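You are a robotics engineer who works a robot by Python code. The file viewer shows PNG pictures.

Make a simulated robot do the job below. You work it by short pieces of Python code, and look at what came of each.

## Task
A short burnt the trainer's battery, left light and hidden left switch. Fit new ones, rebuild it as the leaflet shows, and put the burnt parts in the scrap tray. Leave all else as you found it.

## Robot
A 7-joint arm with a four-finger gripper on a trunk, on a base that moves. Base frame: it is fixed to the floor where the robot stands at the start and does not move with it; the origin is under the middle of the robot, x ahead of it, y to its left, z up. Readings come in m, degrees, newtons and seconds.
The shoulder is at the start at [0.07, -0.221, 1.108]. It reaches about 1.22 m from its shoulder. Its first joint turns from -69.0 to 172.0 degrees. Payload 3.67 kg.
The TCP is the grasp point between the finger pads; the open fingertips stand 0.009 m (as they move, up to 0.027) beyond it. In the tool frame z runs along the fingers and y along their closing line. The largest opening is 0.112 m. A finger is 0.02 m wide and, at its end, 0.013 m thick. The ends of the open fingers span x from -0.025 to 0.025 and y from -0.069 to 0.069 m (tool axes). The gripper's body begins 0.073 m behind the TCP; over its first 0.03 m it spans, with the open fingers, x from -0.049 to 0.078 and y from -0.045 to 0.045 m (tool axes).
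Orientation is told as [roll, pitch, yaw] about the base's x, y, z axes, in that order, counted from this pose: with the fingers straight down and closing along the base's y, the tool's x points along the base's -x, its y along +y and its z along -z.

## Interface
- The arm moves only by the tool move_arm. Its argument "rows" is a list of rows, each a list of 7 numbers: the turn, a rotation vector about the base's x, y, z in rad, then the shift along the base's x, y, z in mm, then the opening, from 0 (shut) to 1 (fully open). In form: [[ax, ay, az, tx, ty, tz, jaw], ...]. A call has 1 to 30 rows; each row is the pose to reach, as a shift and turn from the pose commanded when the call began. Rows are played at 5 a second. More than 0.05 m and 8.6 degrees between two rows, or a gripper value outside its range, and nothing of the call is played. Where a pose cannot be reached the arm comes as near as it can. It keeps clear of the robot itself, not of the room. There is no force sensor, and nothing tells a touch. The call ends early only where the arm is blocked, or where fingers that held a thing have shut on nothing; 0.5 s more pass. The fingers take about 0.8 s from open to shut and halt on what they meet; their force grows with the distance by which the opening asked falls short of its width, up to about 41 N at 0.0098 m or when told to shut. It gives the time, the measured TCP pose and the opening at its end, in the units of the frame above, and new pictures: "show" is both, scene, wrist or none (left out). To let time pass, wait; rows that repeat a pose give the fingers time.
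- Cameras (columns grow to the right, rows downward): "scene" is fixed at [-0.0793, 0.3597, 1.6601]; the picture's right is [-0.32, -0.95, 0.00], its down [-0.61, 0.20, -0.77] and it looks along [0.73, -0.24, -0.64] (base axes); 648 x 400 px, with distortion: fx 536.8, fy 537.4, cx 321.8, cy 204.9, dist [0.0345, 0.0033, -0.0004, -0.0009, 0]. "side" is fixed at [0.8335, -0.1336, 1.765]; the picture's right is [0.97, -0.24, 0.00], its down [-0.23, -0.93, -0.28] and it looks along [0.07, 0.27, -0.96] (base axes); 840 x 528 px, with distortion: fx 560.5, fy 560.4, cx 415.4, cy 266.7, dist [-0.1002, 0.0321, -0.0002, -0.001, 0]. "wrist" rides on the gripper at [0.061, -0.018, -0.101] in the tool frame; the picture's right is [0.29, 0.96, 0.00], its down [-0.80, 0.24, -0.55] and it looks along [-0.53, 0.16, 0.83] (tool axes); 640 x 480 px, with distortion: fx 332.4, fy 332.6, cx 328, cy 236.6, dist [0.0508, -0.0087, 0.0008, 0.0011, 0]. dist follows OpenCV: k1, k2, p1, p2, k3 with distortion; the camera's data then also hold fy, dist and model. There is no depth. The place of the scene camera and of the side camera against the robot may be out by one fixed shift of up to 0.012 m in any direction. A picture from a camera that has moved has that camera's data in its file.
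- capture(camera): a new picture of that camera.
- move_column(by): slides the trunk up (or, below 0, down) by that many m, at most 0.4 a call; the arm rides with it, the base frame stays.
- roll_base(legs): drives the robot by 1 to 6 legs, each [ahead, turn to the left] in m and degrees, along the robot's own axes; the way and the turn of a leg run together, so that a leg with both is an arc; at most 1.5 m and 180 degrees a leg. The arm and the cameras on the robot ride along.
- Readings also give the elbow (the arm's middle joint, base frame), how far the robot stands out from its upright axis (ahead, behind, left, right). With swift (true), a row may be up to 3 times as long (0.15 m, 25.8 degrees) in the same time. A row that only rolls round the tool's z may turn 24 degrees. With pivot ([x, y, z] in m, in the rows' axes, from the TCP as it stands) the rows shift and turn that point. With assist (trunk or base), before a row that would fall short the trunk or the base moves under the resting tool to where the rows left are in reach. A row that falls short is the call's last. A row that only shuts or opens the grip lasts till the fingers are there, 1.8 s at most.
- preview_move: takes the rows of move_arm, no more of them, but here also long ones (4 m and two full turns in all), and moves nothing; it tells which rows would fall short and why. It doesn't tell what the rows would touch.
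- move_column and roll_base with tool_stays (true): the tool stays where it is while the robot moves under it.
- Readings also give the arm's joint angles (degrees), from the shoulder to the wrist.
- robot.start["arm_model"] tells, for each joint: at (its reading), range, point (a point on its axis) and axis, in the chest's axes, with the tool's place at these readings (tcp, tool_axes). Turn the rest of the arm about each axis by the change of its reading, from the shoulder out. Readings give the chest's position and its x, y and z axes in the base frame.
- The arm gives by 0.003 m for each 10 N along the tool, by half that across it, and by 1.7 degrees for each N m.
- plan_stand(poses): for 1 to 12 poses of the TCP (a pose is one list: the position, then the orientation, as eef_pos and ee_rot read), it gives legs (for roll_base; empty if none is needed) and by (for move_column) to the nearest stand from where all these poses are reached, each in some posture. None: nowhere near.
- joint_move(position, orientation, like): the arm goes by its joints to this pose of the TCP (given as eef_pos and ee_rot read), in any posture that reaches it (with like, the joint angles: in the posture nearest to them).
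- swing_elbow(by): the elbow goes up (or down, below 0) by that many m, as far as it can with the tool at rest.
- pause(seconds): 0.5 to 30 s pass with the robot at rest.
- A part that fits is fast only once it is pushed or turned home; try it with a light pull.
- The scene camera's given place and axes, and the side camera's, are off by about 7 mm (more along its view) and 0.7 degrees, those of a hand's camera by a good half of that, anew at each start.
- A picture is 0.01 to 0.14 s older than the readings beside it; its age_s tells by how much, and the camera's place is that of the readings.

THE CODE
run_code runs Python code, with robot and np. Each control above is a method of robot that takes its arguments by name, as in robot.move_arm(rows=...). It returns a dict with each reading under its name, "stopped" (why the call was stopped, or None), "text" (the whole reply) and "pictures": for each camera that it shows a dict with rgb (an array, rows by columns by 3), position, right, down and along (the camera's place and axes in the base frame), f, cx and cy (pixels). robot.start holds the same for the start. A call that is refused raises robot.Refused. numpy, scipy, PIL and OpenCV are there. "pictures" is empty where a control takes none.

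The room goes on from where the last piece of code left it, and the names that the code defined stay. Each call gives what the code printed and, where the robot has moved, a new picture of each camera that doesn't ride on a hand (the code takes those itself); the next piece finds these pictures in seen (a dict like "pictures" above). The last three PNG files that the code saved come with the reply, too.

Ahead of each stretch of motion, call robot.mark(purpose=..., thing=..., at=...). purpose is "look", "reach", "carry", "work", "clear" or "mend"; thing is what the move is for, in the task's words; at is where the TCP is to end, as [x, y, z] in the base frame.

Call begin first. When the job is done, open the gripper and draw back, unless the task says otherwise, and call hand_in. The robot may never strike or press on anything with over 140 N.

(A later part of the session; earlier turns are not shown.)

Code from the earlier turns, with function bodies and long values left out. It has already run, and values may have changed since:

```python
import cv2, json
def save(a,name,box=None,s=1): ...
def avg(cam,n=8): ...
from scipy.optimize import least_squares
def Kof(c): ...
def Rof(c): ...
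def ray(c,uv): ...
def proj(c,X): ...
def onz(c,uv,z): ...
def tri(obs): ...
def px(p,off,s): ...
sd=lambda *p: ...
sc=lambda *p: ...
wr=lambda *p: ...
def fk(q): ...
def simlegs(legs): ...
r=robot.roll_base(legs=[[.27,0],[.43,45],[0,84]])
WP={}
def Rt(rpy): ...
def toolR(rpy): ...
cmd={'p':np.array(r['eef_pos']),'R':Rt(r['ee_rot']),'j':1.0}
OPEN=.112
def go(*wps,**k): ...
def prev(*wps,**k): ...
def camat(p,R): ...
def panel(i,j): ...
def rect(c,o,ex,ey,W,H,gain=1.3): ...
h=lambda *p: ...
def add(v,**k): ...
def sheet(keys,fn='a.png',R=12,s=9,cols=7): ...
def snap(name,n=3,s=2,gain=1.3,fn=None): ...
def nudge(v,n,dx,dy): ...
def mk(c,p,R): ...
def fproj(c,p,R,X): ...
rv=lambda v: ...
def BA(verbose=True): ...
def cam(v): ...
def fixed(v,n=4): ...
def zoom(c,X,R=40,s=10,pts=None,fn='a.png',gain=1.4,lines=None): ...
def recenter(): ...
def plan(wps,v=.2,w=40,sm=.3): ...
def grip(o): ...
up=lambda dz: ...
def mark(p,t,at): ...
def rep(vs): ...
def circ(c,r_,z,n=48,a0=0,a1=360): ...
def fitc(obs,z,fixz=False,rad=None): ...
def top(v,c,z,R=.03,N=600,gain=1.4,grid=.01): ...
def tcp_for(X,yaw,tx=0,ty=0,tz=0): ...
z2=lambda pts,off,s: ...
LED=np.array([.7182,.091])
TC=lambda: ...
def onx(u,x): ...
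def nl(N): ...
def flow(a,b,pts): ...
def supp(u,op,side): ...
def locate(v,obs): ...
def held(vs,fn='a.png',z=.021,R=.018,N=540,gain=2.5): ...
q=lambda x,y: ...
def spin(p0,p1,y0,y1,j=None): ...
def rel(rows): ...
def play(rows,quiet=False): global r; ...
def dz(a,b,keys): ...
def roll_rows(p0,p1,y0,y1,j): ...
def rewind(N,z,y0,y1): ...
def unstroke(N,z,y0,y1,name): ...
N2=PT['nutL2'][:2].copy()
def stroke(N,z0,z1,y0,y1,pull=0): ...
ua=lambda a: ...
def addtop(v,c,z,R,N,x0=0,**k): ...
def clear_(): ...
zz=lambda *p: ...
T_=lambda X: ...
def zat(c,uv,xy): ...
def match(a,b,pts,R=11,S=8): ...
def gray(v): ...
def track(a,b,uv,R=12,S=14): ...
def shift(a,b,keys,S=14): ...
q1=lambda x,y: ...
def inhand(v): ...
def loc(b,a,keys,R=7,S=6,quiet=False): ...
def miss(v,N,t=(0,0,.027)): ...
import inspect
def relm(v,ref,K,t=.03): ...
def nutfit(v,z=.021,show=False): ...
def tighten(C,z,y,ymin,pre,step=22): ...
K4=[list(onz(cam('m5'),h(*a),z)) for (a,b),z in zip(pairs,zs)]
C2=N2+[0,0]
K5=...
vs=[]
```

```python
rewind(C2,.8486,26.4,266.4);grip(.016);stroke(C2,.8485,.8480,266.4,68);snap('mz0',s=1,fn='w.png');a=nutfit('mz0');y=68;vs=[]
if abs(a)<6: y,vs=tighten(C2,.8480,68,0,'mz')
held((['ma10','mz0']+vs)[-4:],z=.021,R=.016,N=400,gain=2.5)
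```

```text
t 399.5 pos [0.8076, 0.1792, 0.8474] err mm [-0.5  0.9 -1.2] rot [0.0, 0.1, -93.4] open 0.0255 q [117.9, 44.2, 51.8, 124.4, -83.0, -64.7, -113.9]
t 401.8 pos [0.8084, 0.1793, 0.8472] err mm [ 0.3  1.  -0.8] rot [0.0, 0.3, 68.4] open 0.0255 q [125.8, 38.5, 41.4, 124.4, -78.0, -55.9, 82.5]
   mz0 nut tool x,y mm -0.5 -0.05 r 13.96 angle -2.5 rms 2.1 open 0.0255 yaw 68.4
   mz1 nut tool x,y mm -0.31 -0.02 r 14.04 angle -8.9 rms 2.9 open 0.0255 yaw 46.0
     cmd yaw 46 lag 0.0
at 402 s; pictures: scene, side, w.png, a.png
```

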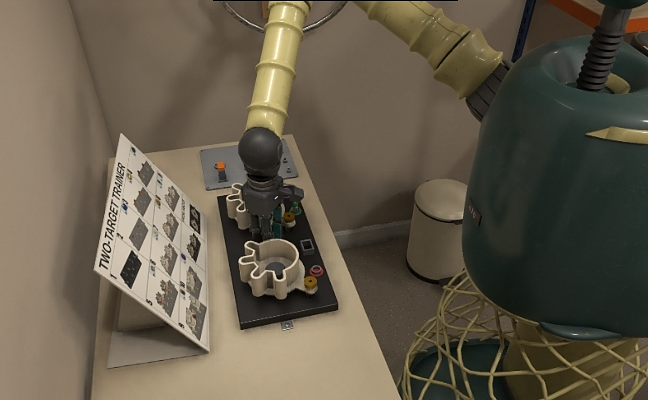

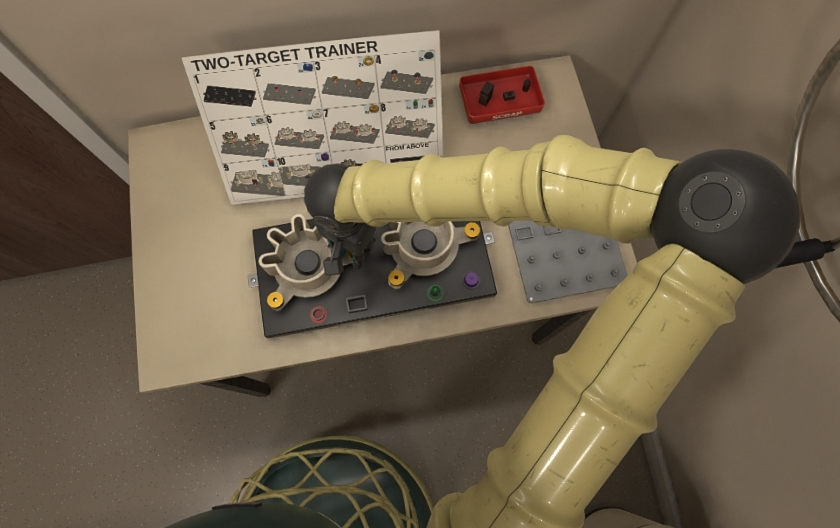

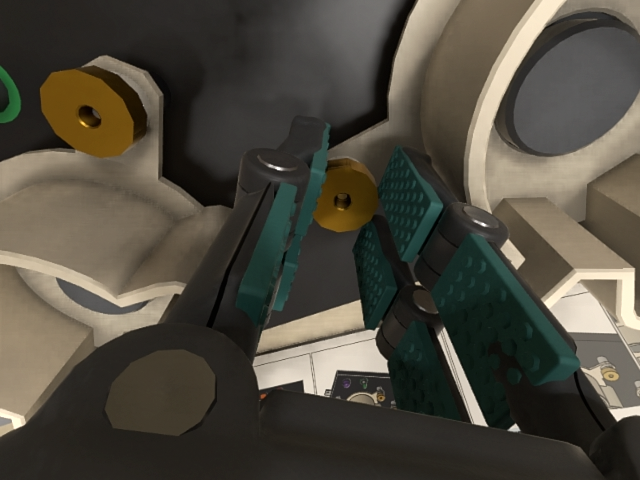

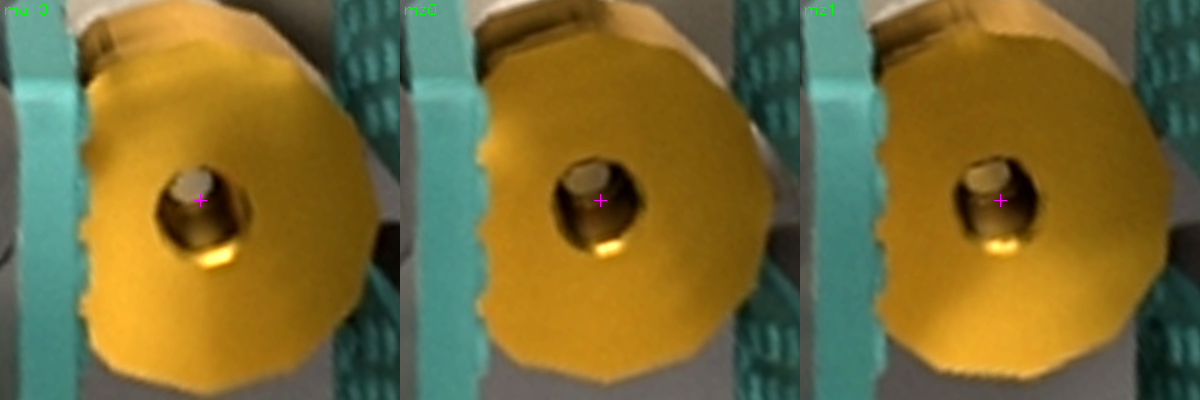

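```python
play([(np.array([*C2,.8480]),Rt([0,0,41]),cmd['j']),(np.array([*C2,.8498]),Rt([0,0,41]),cmd['j'])]);snap('mz2',s=1,fn='w.png');nutfit('mz2')
relm('mz2','mz1',['nutR1',list(onz(cam('mz1'),np.array([161,178.]),.8072)),list(onz(cam('mz1'),np.array([388,119.]),.8072)),list(onz(cam('mz1'),np.array([120,304.]),.857)),list(onz(cam('mz1'),np.array([574,273.]),.857))])
for v in ['l1','l2','l3','l4','t1','t2','t3','t4','p0','p1','p2','p3','p4','p5','b1','b2','b3','b4']: print(v,WP[v].get('cmd'),WP[v]['pos'],WP[v]['rot'],WP[v]['open'])
NL=np.array([1.231,.147]);T=[]
for v in ['t1','p0','p1','p2','p4','p5']:
    t=zoom(cam(v),[*NL,.782],R=55,s=4,fn=None,gain=1.5,lines=[circ(NL,.007,.765),circ(NL,.007,.797)] if False else None,pts=[[*NL,.765],[*NL,.797]]);cv2.putText(t,v,(3,14),0,.5,(0,255,0),1);T.append(t);print(v,proj(cam(v),[*NL,.782]))
save(np.vstack([np.hstack(T[:3]),np.hstack(T[3:])]),'a.png')
save(np.vstack([np.hstack([np.clip(WP[v]['rgb']*1.5,0,255).astype(np.uint8) for v in vv]) for vv in (['l1','l2'],['l3','l4'])]),'b.png')
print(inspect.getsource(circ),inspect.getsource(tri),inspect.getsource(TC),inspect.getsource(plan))
```

```text
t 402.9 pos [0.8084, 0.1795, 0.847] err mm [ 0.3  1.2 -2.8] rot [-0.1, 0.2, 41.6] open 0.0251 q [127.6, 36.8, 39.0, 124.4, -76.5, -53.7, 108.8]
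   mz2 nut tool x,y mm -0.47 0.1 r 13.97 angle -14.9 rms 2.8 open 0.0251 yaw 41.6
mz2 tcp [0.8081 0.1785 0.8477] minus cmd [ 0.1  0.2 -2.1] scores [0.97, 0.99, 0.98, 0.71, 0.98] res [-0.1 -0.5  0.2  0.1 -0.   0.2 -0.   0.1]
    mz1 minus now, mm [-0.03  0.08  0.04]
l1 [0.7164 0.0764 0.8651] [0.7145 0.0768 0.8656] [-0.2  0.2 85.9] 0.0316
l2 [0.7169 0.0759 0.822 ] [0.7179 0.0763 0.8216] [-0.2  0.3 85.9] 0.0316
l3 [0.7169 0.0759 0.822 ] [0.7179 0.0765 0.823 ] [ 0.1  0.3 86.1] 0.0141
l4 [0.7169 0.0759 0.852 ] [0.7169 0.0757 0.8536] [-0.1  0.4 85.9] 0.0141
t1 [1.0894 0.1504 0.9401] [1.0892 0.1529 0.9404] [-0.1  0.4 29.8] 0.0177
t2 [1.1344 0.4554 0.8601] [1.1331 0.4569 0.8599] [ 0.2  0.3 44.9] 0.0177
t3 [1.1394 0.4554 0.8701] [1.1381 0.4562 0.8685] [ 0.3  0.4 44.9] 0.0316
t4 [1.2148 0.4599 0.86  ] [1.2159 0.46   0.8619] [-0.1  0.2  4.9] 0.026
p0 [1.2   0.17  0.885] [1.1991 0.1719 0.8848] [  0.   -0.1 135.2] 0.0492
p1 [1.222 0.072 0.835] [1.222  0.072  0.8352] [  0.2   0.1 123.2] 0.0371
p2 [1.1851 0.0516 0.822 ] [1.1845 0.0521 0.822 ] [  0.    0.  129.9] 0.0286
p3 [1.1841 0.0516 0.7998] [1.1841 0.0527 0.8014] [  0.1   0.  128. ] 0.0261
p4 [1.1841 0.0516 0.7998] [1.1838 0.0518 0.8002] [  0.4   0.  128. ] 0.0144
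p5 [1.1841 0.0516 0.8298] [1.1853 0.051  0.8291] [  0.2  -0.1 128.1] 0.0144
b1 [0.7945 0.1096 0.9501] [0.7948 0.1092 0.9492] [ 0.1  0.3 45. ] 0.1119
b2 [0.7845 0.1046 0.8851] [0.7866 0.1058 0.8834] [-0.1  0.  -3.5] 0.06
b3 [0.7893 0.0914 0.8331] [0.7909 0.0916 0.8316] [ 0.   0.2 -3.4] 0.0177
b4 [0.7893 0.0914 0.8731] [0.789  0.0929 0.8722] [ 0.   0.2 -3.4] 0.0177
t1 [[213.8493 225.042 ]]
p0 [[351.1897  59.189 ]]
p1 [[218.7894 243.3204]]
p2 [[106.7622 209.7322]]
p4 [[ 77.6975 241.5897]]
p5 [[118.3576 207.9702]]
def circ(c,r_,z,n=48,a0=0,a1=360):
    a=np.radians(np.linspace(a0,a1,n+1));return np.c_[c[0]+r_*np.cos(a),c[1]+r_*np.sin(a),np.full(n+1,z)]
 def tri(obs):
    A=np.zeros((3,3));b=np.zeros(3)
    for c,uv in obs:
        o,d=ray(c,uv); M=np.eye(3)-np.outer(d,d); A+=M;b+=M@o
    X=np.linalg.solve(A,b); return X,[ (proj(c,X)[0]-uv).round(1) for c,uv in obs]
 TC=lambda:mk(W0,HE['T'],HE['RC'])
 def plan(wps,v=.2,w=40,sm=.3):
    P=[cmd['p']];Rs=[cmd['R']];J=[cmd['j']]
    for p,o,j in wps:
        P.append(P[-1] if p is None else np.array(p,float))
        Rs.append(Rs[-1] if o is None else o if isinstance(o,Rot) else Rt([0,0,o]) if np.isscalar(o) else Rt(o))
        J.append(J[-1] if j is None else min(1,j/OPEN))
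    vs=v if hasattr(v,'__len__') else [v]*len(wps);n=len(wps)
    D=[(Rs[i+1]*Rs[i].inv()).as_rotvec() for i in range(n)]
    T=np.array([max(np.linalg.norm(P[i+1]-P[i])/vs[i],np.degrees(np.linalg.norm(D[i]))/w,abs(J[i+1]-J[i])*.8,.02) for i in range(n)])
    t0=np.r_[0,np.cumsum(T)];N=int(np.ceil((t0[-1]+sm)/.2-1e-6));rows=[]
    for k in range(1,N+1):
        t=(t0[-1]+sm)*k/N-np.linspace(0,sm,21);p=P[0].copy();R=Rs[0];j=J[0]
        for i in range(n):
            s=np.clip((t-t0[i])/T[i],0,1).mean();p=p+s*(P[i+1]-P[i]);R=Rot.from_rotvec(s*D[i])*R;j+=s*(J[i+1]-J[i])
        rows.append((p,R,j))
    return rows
at 403 s; pictures: scene, side, w.png, a.png, b.png
```

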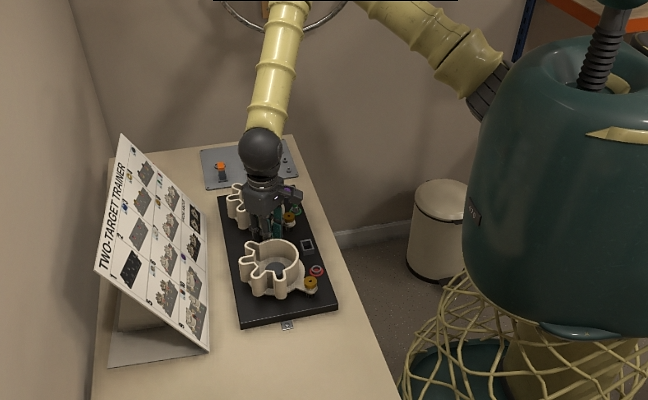

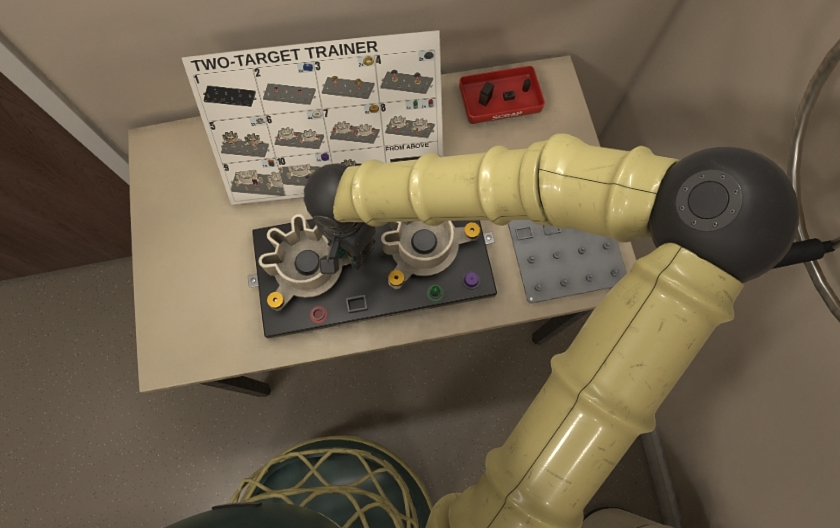

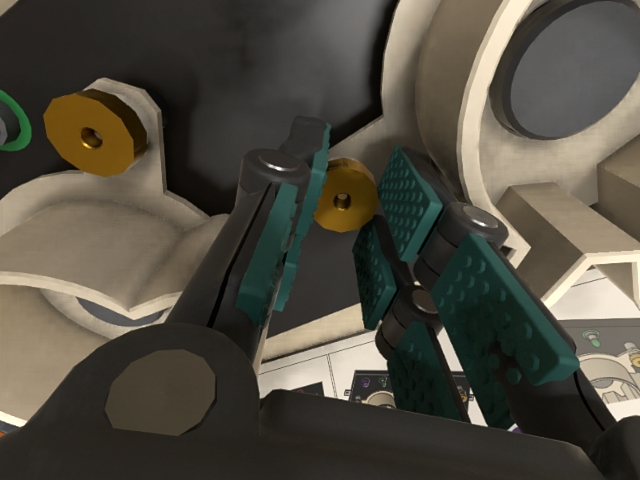

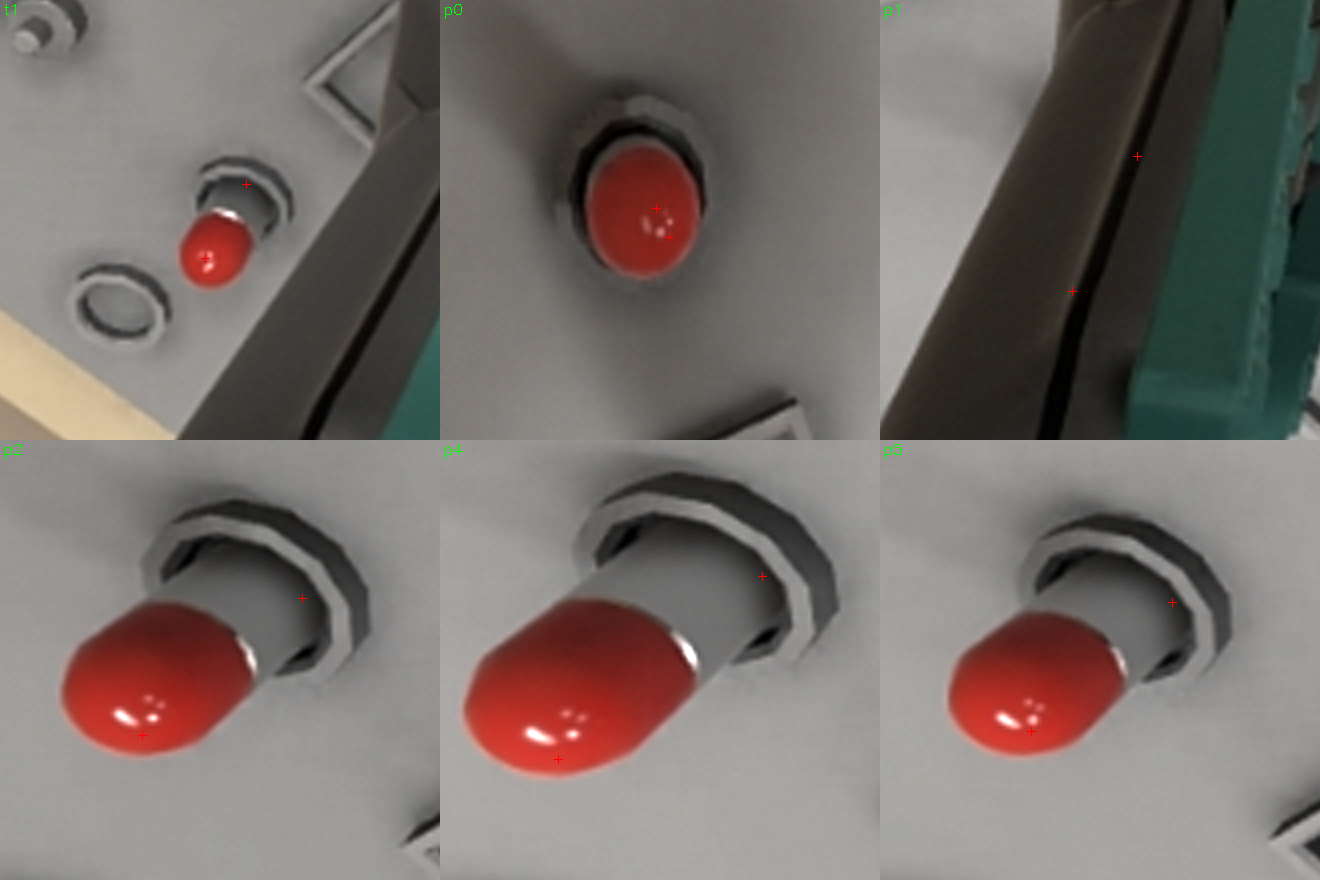

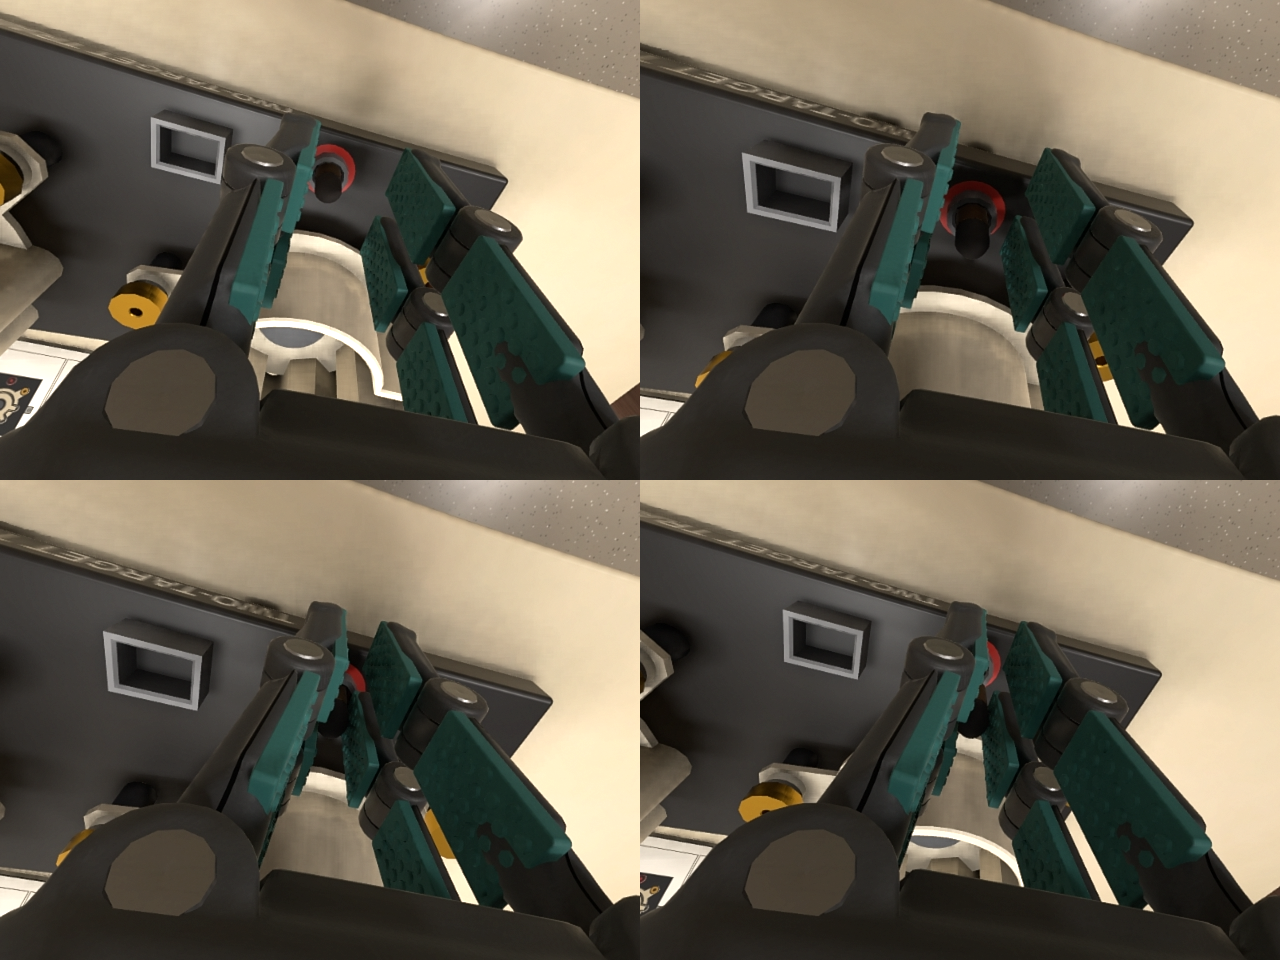

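```python
def redcont(v,X,R=60):
    c=cam(v);u=proj(c,X)[0];im=c['rgb'].astype(float);m=((im[...,0]-np.maximum(im[...,1],im[...,2]))/(im[...,0]+15)).astype(np.float32)
    x0,y0=max(0,int(u[0]-R)),max(0,int(u[1]-R));sub=cv2.resize(m[y0:y0+2*R,x0:x0+2*R],None,fx=4,fy=4,interpolation=cv2.INTER_CUBIC)
    cs,_=cv2.findContours((sub>.3).astype(np.uint8),cv2.RETR_EXTERNAL,cv2.CHAIN_APPROX_NONE);k=max(cs,key=cv2.contourArea)[::6,0]
    return (k-1.5)/4+[x0,y0]
def capfit(vs,X0,zb=None):
    L=[]
    for v in vs:
        c=cam(v);K=redcont(v,X0);u0=proj(c,X0)[0];ax=proj(c,np.array(X0)+[0,0,.004])[0]-u0
        if np.linalg.norm(ax)>2: K=K[(K-u0)@ax/(ax@ax)>-1]
        L+=[ray(c,u) for u in K]
    O=np.array([l[0] for l in L]);D=np.array([l[1]/np.linalg.norm(l[1]) for l in L])
    def f(x):
        d=np.array([np.linalg.norm(np.cross(np.array([x[0],x[1],x[2]-t])-O,D),axis=1) for t in np.linspace(0,.01,21)]).min(0);return (d-x[3])*1e3
    o=least_squares(f,[*X0,.007],x_scale=1e-3,loss='soft_l1',f_scale=.3);print(vs,o.x.round(4),o.fun.std().round(2));return o.x
for vs in (['p2','p4','p5'],['p0','p2','p4','p5'],['t1','p0','p2','p4','p5'],['t1','p2','p4','p5']): x=capfit(vs,[1.231,.149,.791])
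NL=x[:2];T=[]
for v in ['p0','p4','p5']:
    T.append(zoom(cam(v),[*NL,.782],R=55,s=4,fn=None,gain=1.5,lines=[circ(NL,.007,.765),circ(NL,.007,.784),circ(NL,.0115,.769)]))
T2=[]
for k in 'SC':
    T2.append(zoom(fixed(k),[*NL,.782],R=44,s=5,fn=None,gain=1.3,lines=[circ(NL,.0115,.769)]))
T2.append(zoom(cam('l2'),[*LED,.80],R=55,s=4,fn=None,gain=3.,lines=[circ(LED,.007,.80),circ(LED,.007,.807),circ(LED,.0085,.791)]))
save(np.vstack([np.hstack(T),np.hstack(T2)]),'a.png')
```

```text
['p2', 'p4', 'p5'] [1.2338 0.1523 0.7876 0.0068] 0.19
['p0', 'p2', 'p4', 'p5'] [1.2338 0.1487 0.7907 0.0068] 0.3
['t1', 'p0', 'p2', 'p4', 'p5'] [1.2339 0.1487 0.7907 0.0067] 0.29
['t1', 'p2', 'p4', 'p5'] [1.2339 0.1488 0.7907 0.0067] 0.25
at 403 s; pictures: a.png
```

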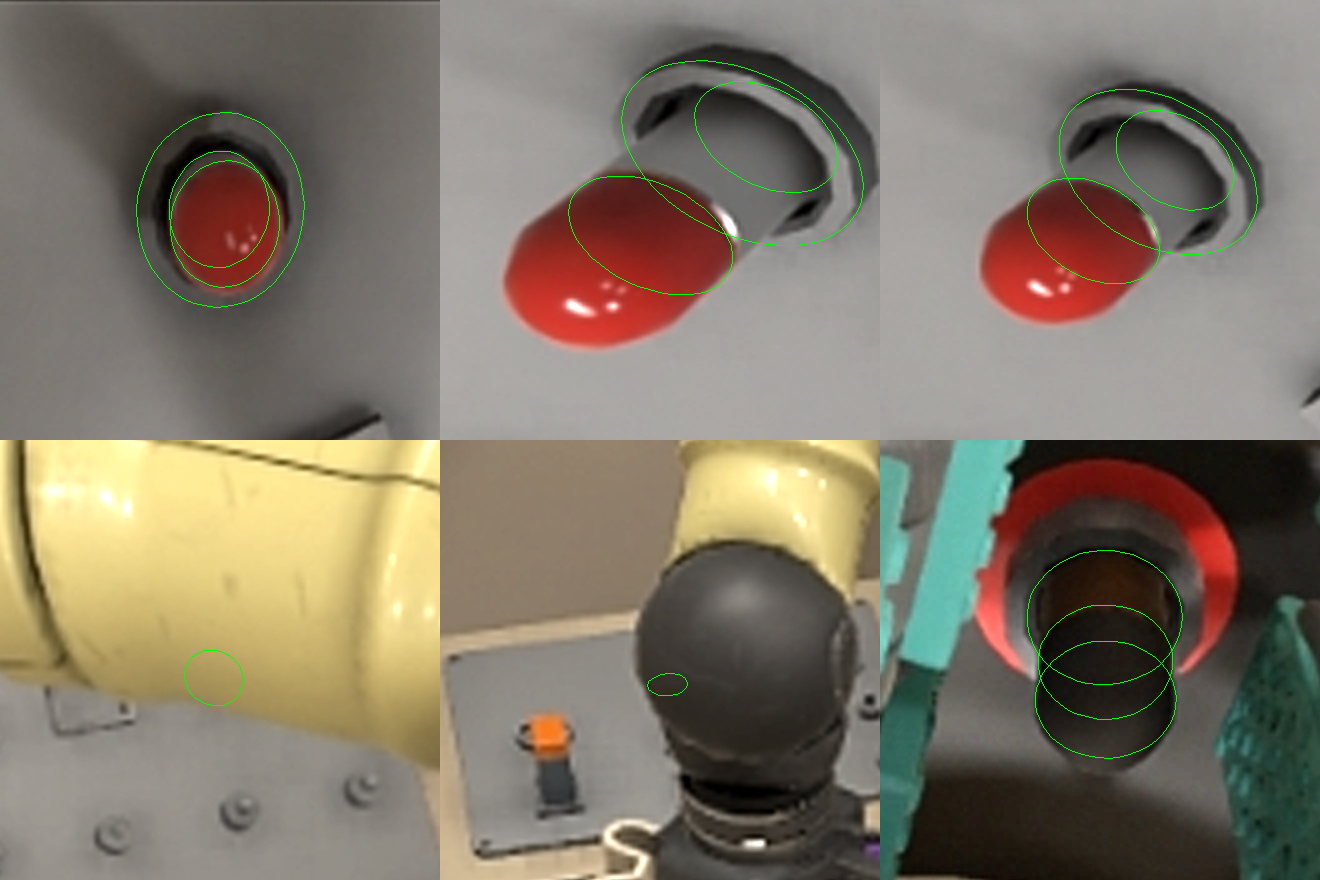

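```python
mark('clear','right thumb nut',[*C2,.90])
grip(.032)
G=tcp_for([*NL,.805],86,-.015)
go(([*C2,.875],None,None),v=[.1]);snap('mz3',s=1)
mark('reach','new left light',G)
go(([*C2,.898],None,None),([.84,.175,.912],46,None),([G[0]-.04,G[1],.905],84,None),([G[0],G[1],.875],86,None),([G[0],G[1],.842],86,None),v=[.12,.18,.24,.15,.1],w=42)
clear_()
snap('la1')
x=capfit(['la1','t1','p4'],[*NL,.791])
```

```text
t 403.5 pos [0.8089, 0.1811, 0.8495] err mm [ 0.8  2.8 -0.3] rot [-0.2, 0.1, 40.9] open 0.032 q [127.7, 36.7, 39.0, 124.3, -76.3, -53.7, 109.2]
t 404.5 pos [0.8088, 0.1781, 0.8741] err mm [ 0.7 -0.2 -0.9] rot [-0.2, 0.1, 40.9] open 0.0325 q [129.8, 37.7, 40.2, 124.5, -73.8, -55.9, 107.8]
t 408.5 pos [1.2333, 0.1353, 0.8388] err mm [ 0.5  1.4 -3.2] rot [0.0, 0.2, 86.1] open 0.0325 q [140.8, 77.1, 25.9, 105.6, -83.9, -74.2, 16.4]
forearm axis to handle 0.088 t 0.59 elbow [ 1.297  -0.3245  1.1922]
['la1', 't1', 'p4'] [1.2338 0.1488 0.7905 0.0068] 0.3
at 409 s; pictures: scene, side, mz3.png, la1.png
```

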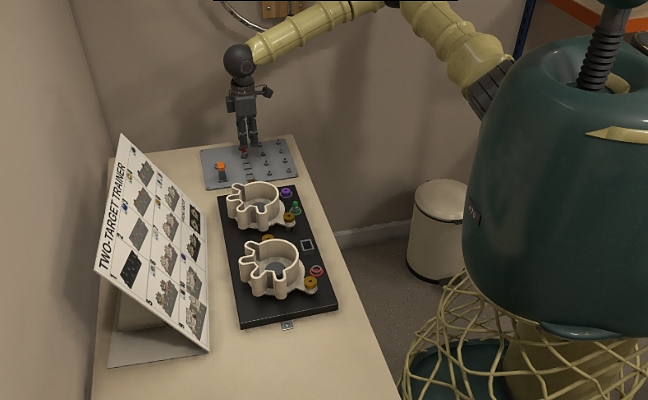

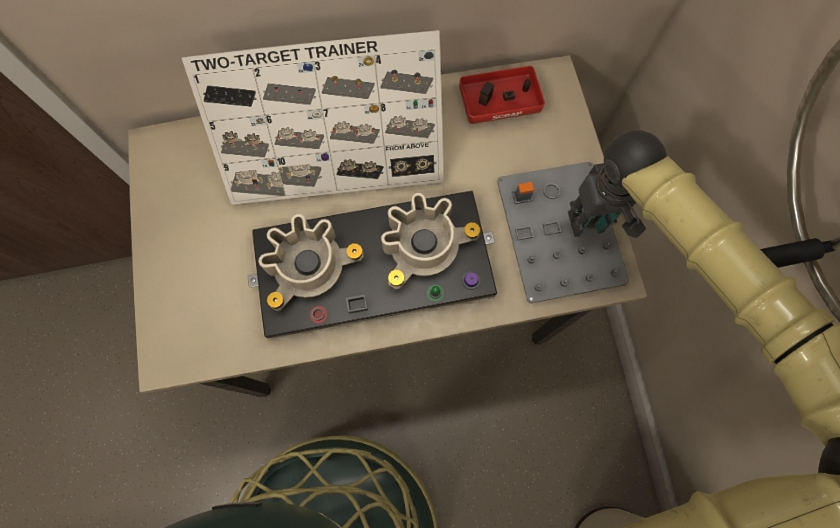

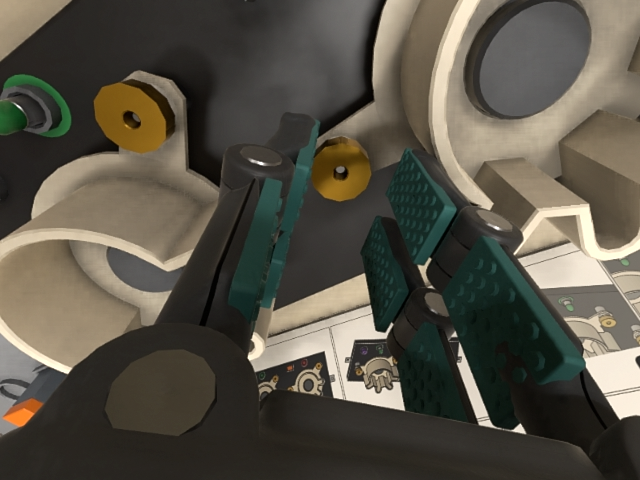

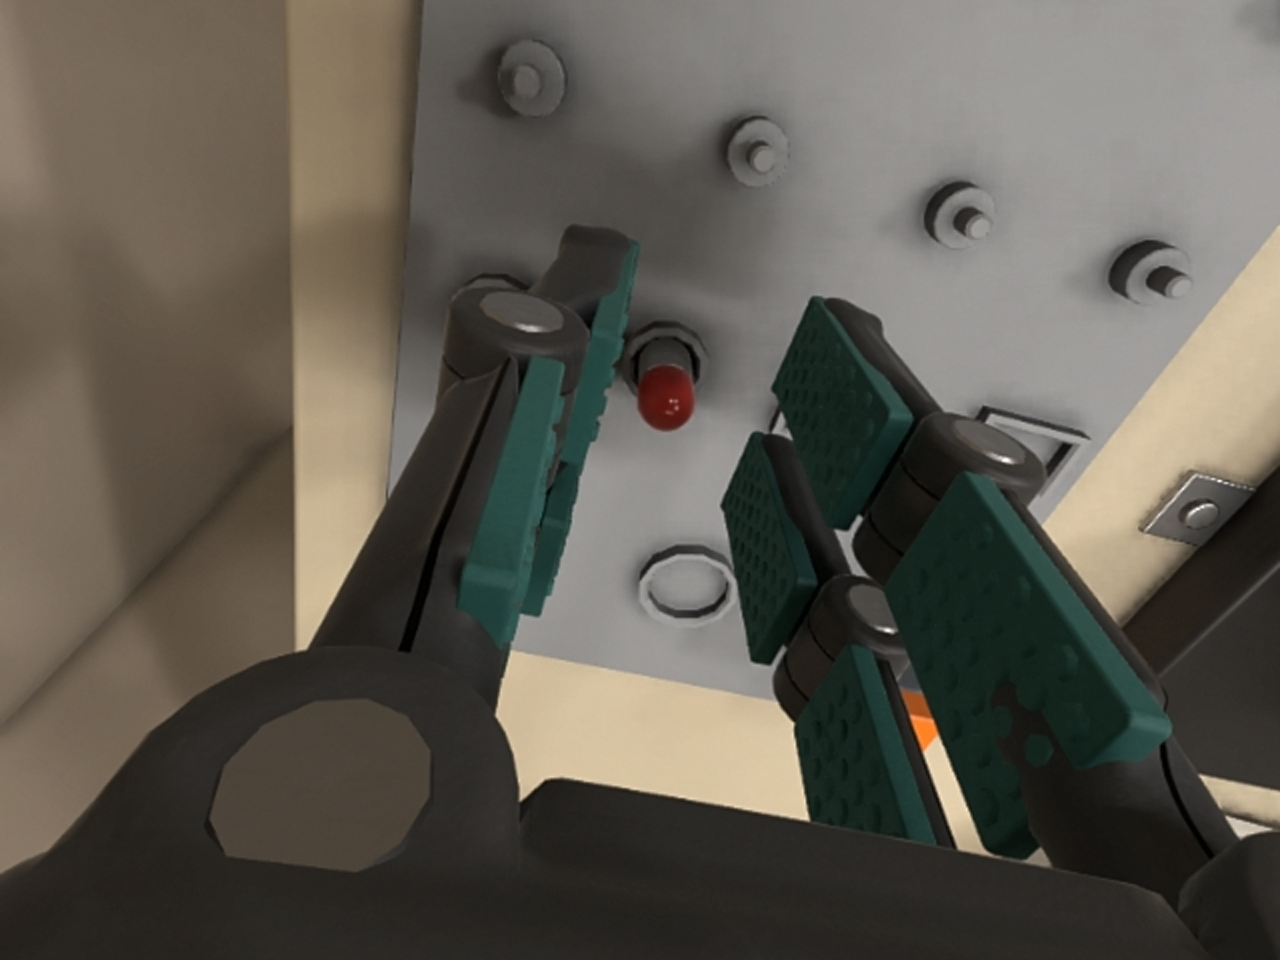

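```python
c=cam('la1');X=onz(c,h(666,403),.7907);print(X,c['p'],c['M'].T@(X-c['p']))
G=tcp_for([*((NL+X[:2])/2),.8055],86,-.015)
go(([G[0],G[1],.815],None,.028),(G,None,None),v=[.09,.04]);clear_()
snap('la2')
c=cam('la2');x=capfit(['la1','la2','p4','p0'],[*NL,.791]);print(c['M'].T@(x[:3]-c['p']))
def heldL(vs,z=.014,fn='a.png',gain=2.5,x0=-.015,R=.02,N=500,rad=.0068):
    T=[]
    for v in vs:
        c=TC();c['rgb']=WP[v]['rgb'];s=2*R/N;t=rect(c,np.array([R+x0,-R,z]),np.array([0,s,0]),np.array([-s,0,0]),N,N,gain);cv2.drawMarker(t,(N//2,N//2),(255,0,255),cv2.MARKER_CROSS,12,1);cv2.circle(t,(N//2,N//2),int(rad/s),(0,255,0),1);cv2.putText(t,v,(3,14),0,.5,(0,255,0),1);T.append(t)
    save(np.hstack(T),fn)
heldL(['l2','l3','la2'])
```

```text
[1.2331 0.1495 0.7907] [1.2332 0.134  0.8407] [-0.0156  0.0011  0.0499]
t 409.8 pos [1.2336, 0.1358, 0.8069] err mm [1.1 1.6 1.4] rot [0.1, 0.2, 86.1] open 0.0285 q [137.6, 75.8, 24.9, 105.0, -84.1, -69.9, 16.6]
forearm axis to handle 0.081 t 0.57 elbow [ 1.2965 -0.3125  1.1909]
['la1', 'la2', 'p4', 'p0'] [1.2338 0.1486 0.7903 0.0068] 0.48
[-0.0138  0.      0.0159]
at 410 s; pictures: scene, side, la2.png, a.png
```

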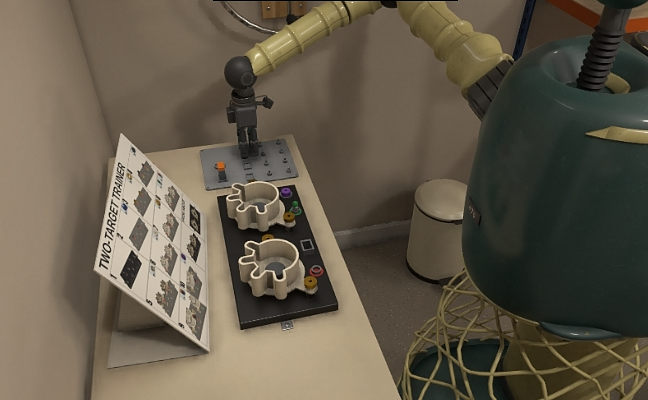

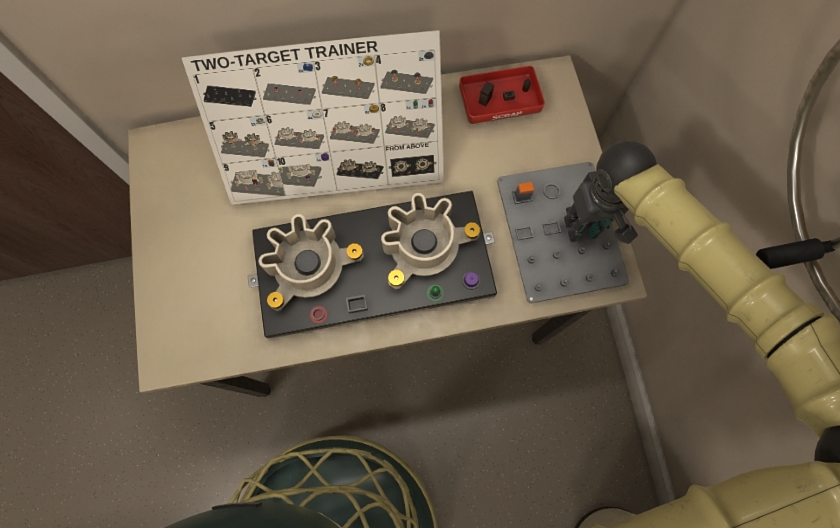

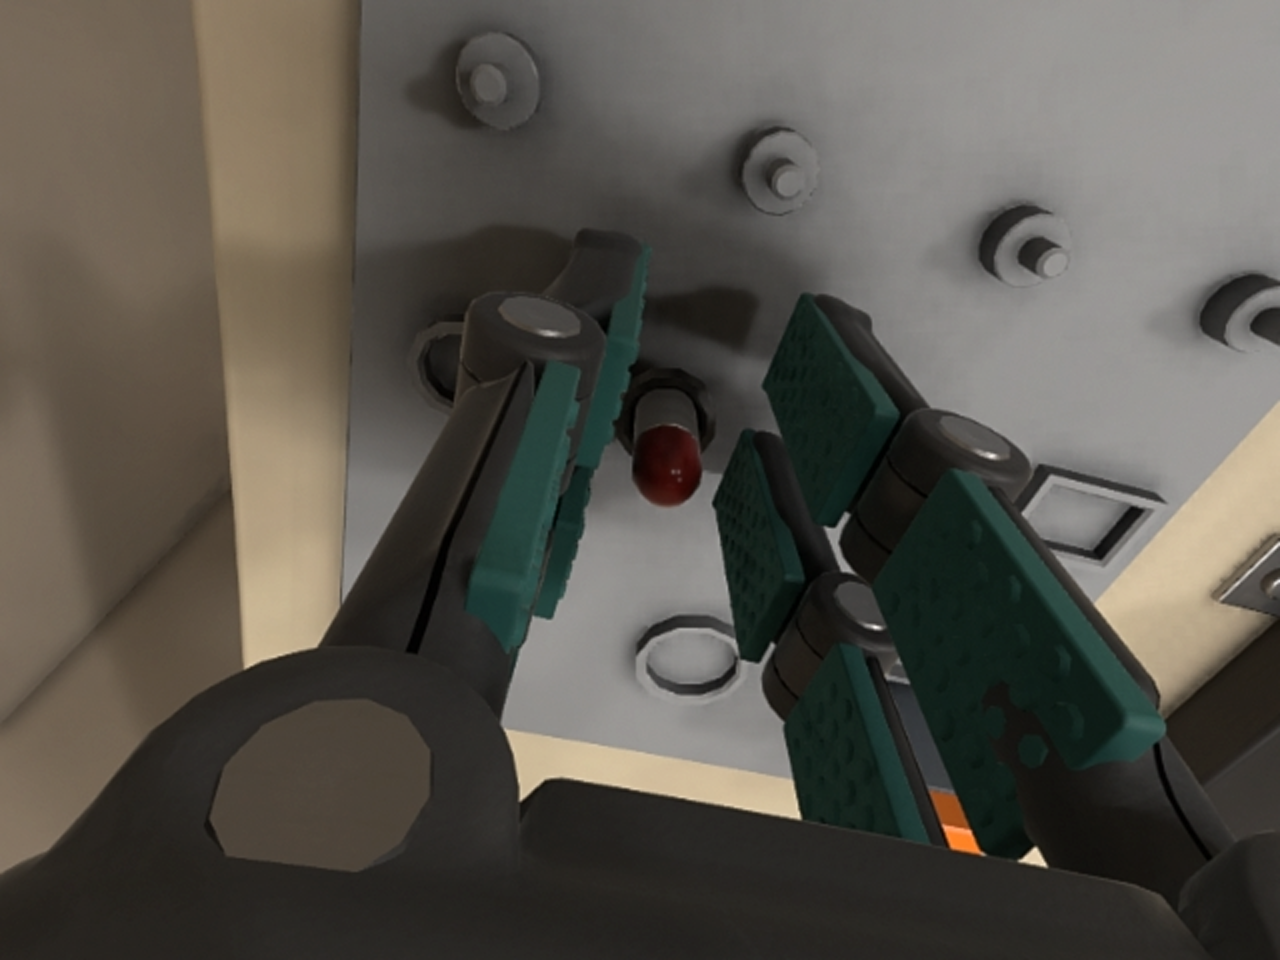

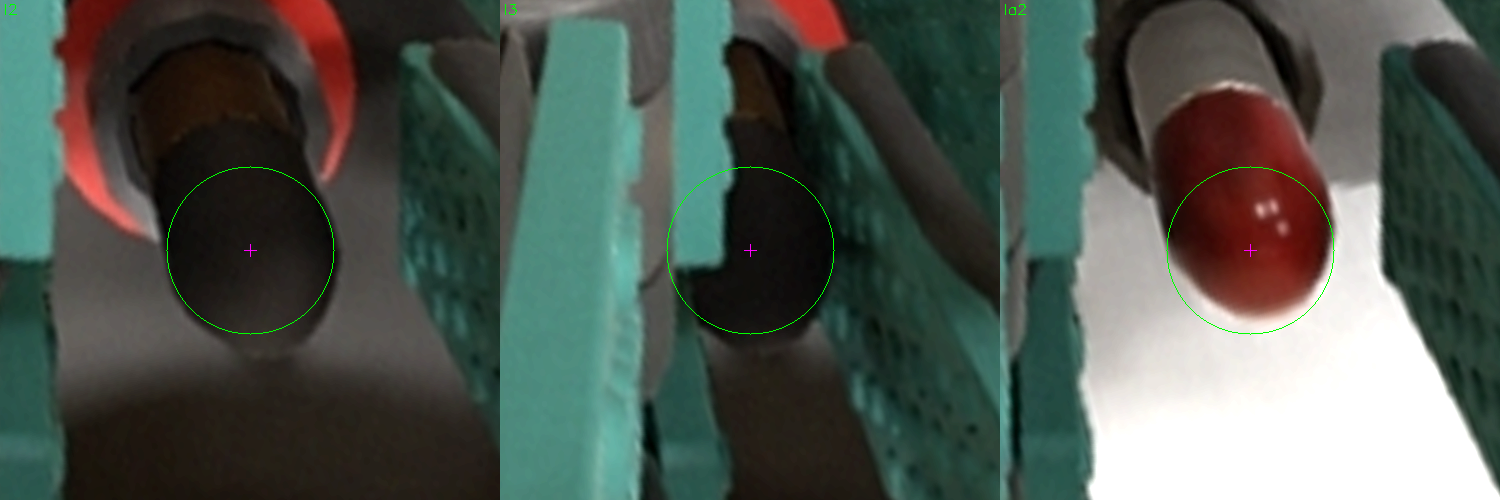

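```python
G=G+[0,-.0007,-.0012]
play([(G.copy(),cmd['R'],.022/OPEN),(G.copy(),cmd['R'],.006/OPEN)]);snap('la3',s=1,fn='w.png')
assert .012<r['opening']<.016
GL=tcp_for([*LED,.822],86,-.015)
mark('carry','new left light',GL)
go((up(.03),None,None),v=[.07]);snap('la4')
heldL(['l4','la3','la4'])
KP=['pg12','pg13','pg14']
relm('la3','la2',KP+[list(onz(cam('la2'),h(1163,503),.769))],t=.02)
```

```text
t 410.9 pos [1.2339, 0.1355, 0.804] err mm [ 1.4  2.  -0.3] rot [0.1, 0.2, 86.1] open 0.0141 q [137.6, 75.9, 24.8, 105.0, -84.2, -69.8, 16.6]
t 412.2 pos [1.234, 0.1365, 0.8362] err mm [1.5 3.  1.9] rot [0.2, 0.1, 86.0] open 0.0141 q [140.2, 76.9, 26.1, 105.3, -83.7, -73.7, 16.3]
la3 tcp [1.2326 0.1344 0.8052] minus cmd [0.2 0.8 0.9] scores [0.99, 0.98, 0.97, 1.0] res [ 0.  -0.3 -0.1  0.2  0.   0.   0.1  0. ]
    la2 minus now, mm [0.25 0.45 1.08]
at 412 s; pictures: scene, side, w.png, la4.png, a.png
```

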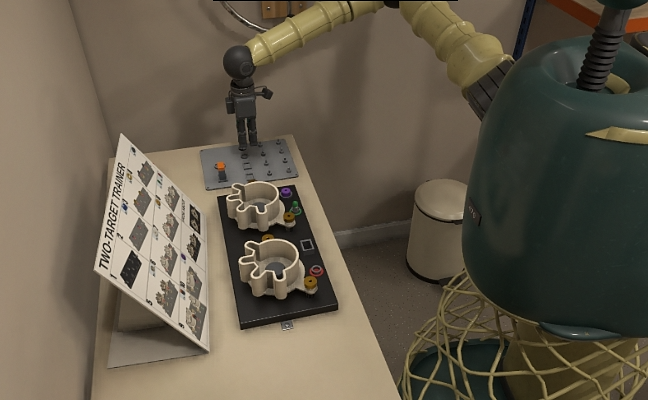

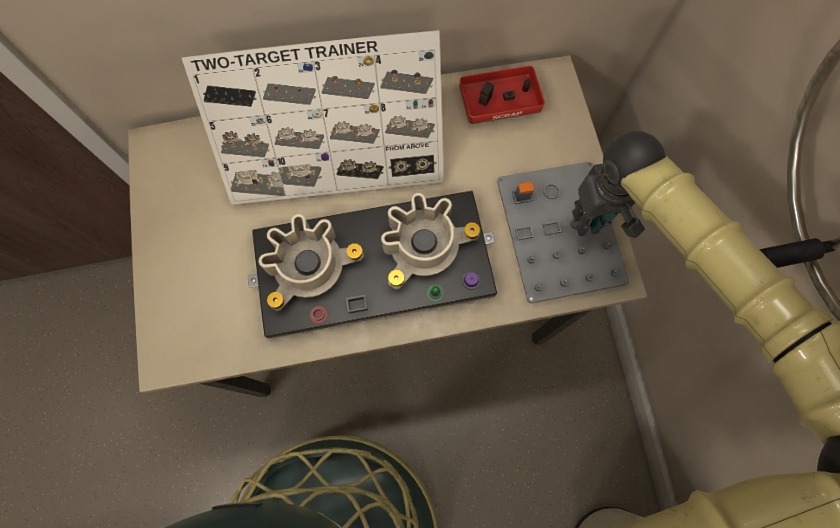

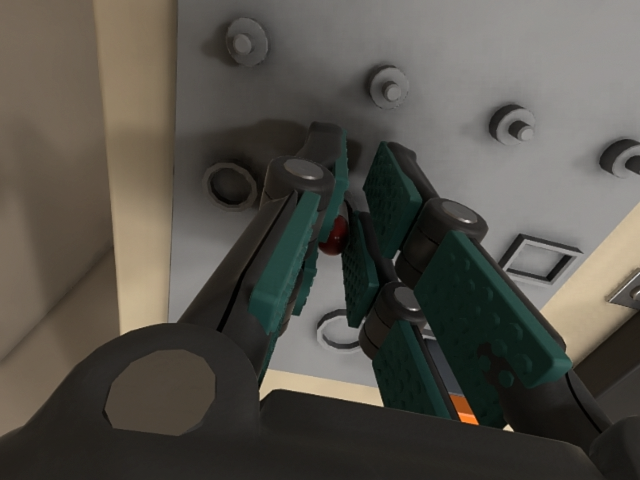

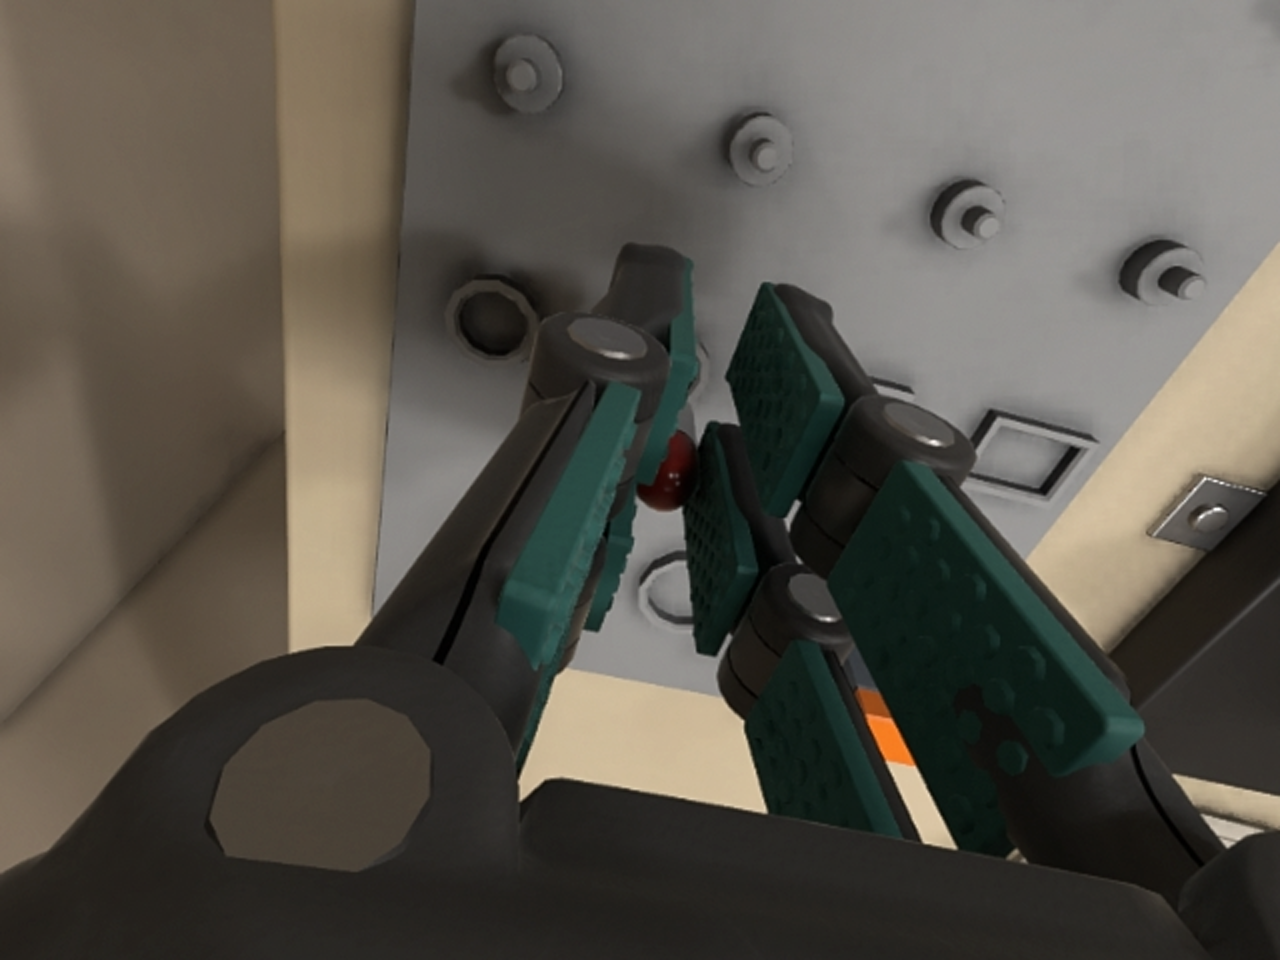

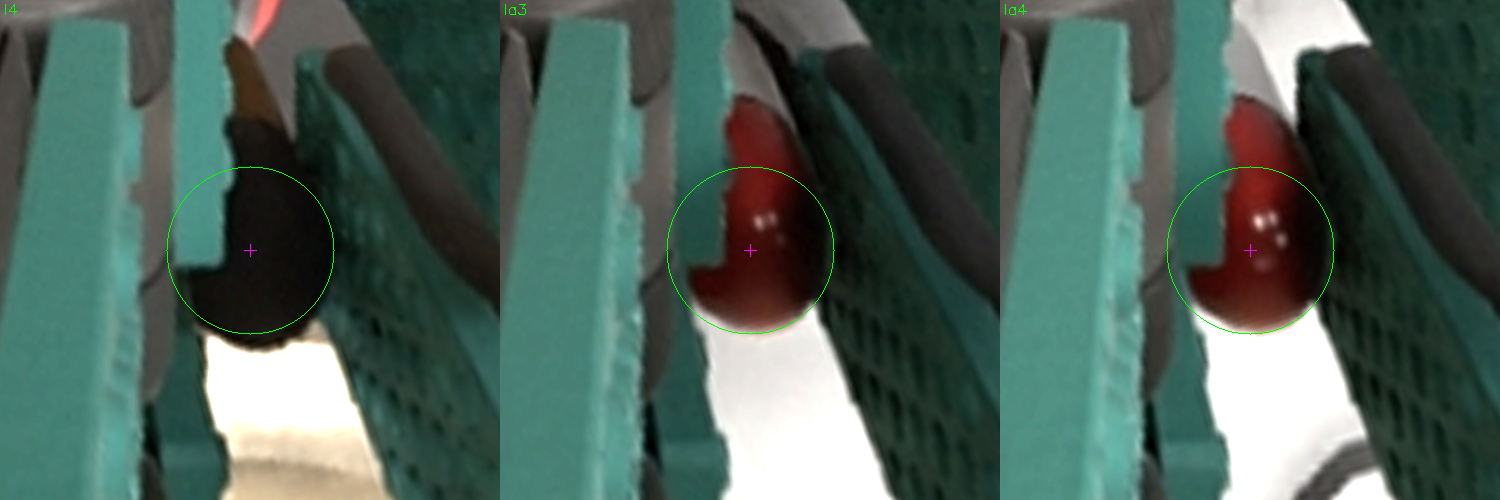

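```python
GL=tcp_for([*LED,.822],86,-.0144)
go(([G[0]-.015,G[1]-.003,.87],None,None),([1.10,.105,.905],None,None),([GL[0]+.05,GL[1],.895],None,None),([GL[0],GL[1],.868],None,None),([GL[0],GL[1],.845],None,None),([GL[0],GL[1],.837],None,None),v=[.12,.22,.24,.15,.08,.03])
snap('la5')
K6=['hFL','hBL','hFR','hBR','bFL']
for v in ['l1','l2','l3','l4']: relm('la5',v,K6,t=.04)
miss('la5',LED,t=(-.0144,0,.04))
heldL(['la4','la5'])
save(np.hstack([top(v,LED,.791,R=.02,N=500,gain=2.5) for v in ['l2','na6','la5']]),'b.png')
```

```text
t 416.8 pos [0.7184, 0.0755, 0.8381] err mm [ 1.2 -1.1  1.1] rot [0.1, 0.1, 86.0] open 0.0141 q [124.6, 31.9, 45.4, 137.1, -85.5, -52.9, 86.8]
la5 tcp [0.717  0.0758 0.8378] minus cmd [-0.2 -0.9  0.8] scores [0.93, 0.91, 0.98, 0.99, 1.0] res [-0.1  0.1 -0.1 -0.   0.1  0.1  0.  -0.   0.  -0.1]
    l1 minus now, mm [-1.59  1.15 28.31]
la5 tcp [0.717  0.0758 0.8381] minus cmd [-0.2 -0.8  1.1] scores [0.97, 0.96, 0.99, 0.99, 1.0] res [ 0.2  0.   0.2 -0.1 -0.2  0.1 -0.1 -0.1 -0.1  0.2]
    l2 minus now, mm [  0.45  -0.23 -15.87]
la5 tcp [0.7169 0.0757 0.8375] minus cmd [-0.3 -1.   0.5] scores [0.98, 0.99, 0.99, 1.0, 1.0] res [ 0.1  0.1  0.   0.1  0.  -0.  -0.   0.  -0.  -0.2]
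    l3 minus now, mm [  0.55   0.08 -14.92]
la5 tcp [0.717  0.0756 0.8381] minus cmd [-0.2 -1.   1.1] scores [0.98, 0.99, 0.98, 0.99, 1.0] res [ 0.   0.1 -0.  -0.1 -0.3  0.   0.3 -0.   0.  -0.1]
    l4 minus now, mm [ 0.86 -0.33 14.82]
   target minus part, mm [0.28 1.08]
at 417 s; pictures: scene, side, la5.png, a.png, b.png
```

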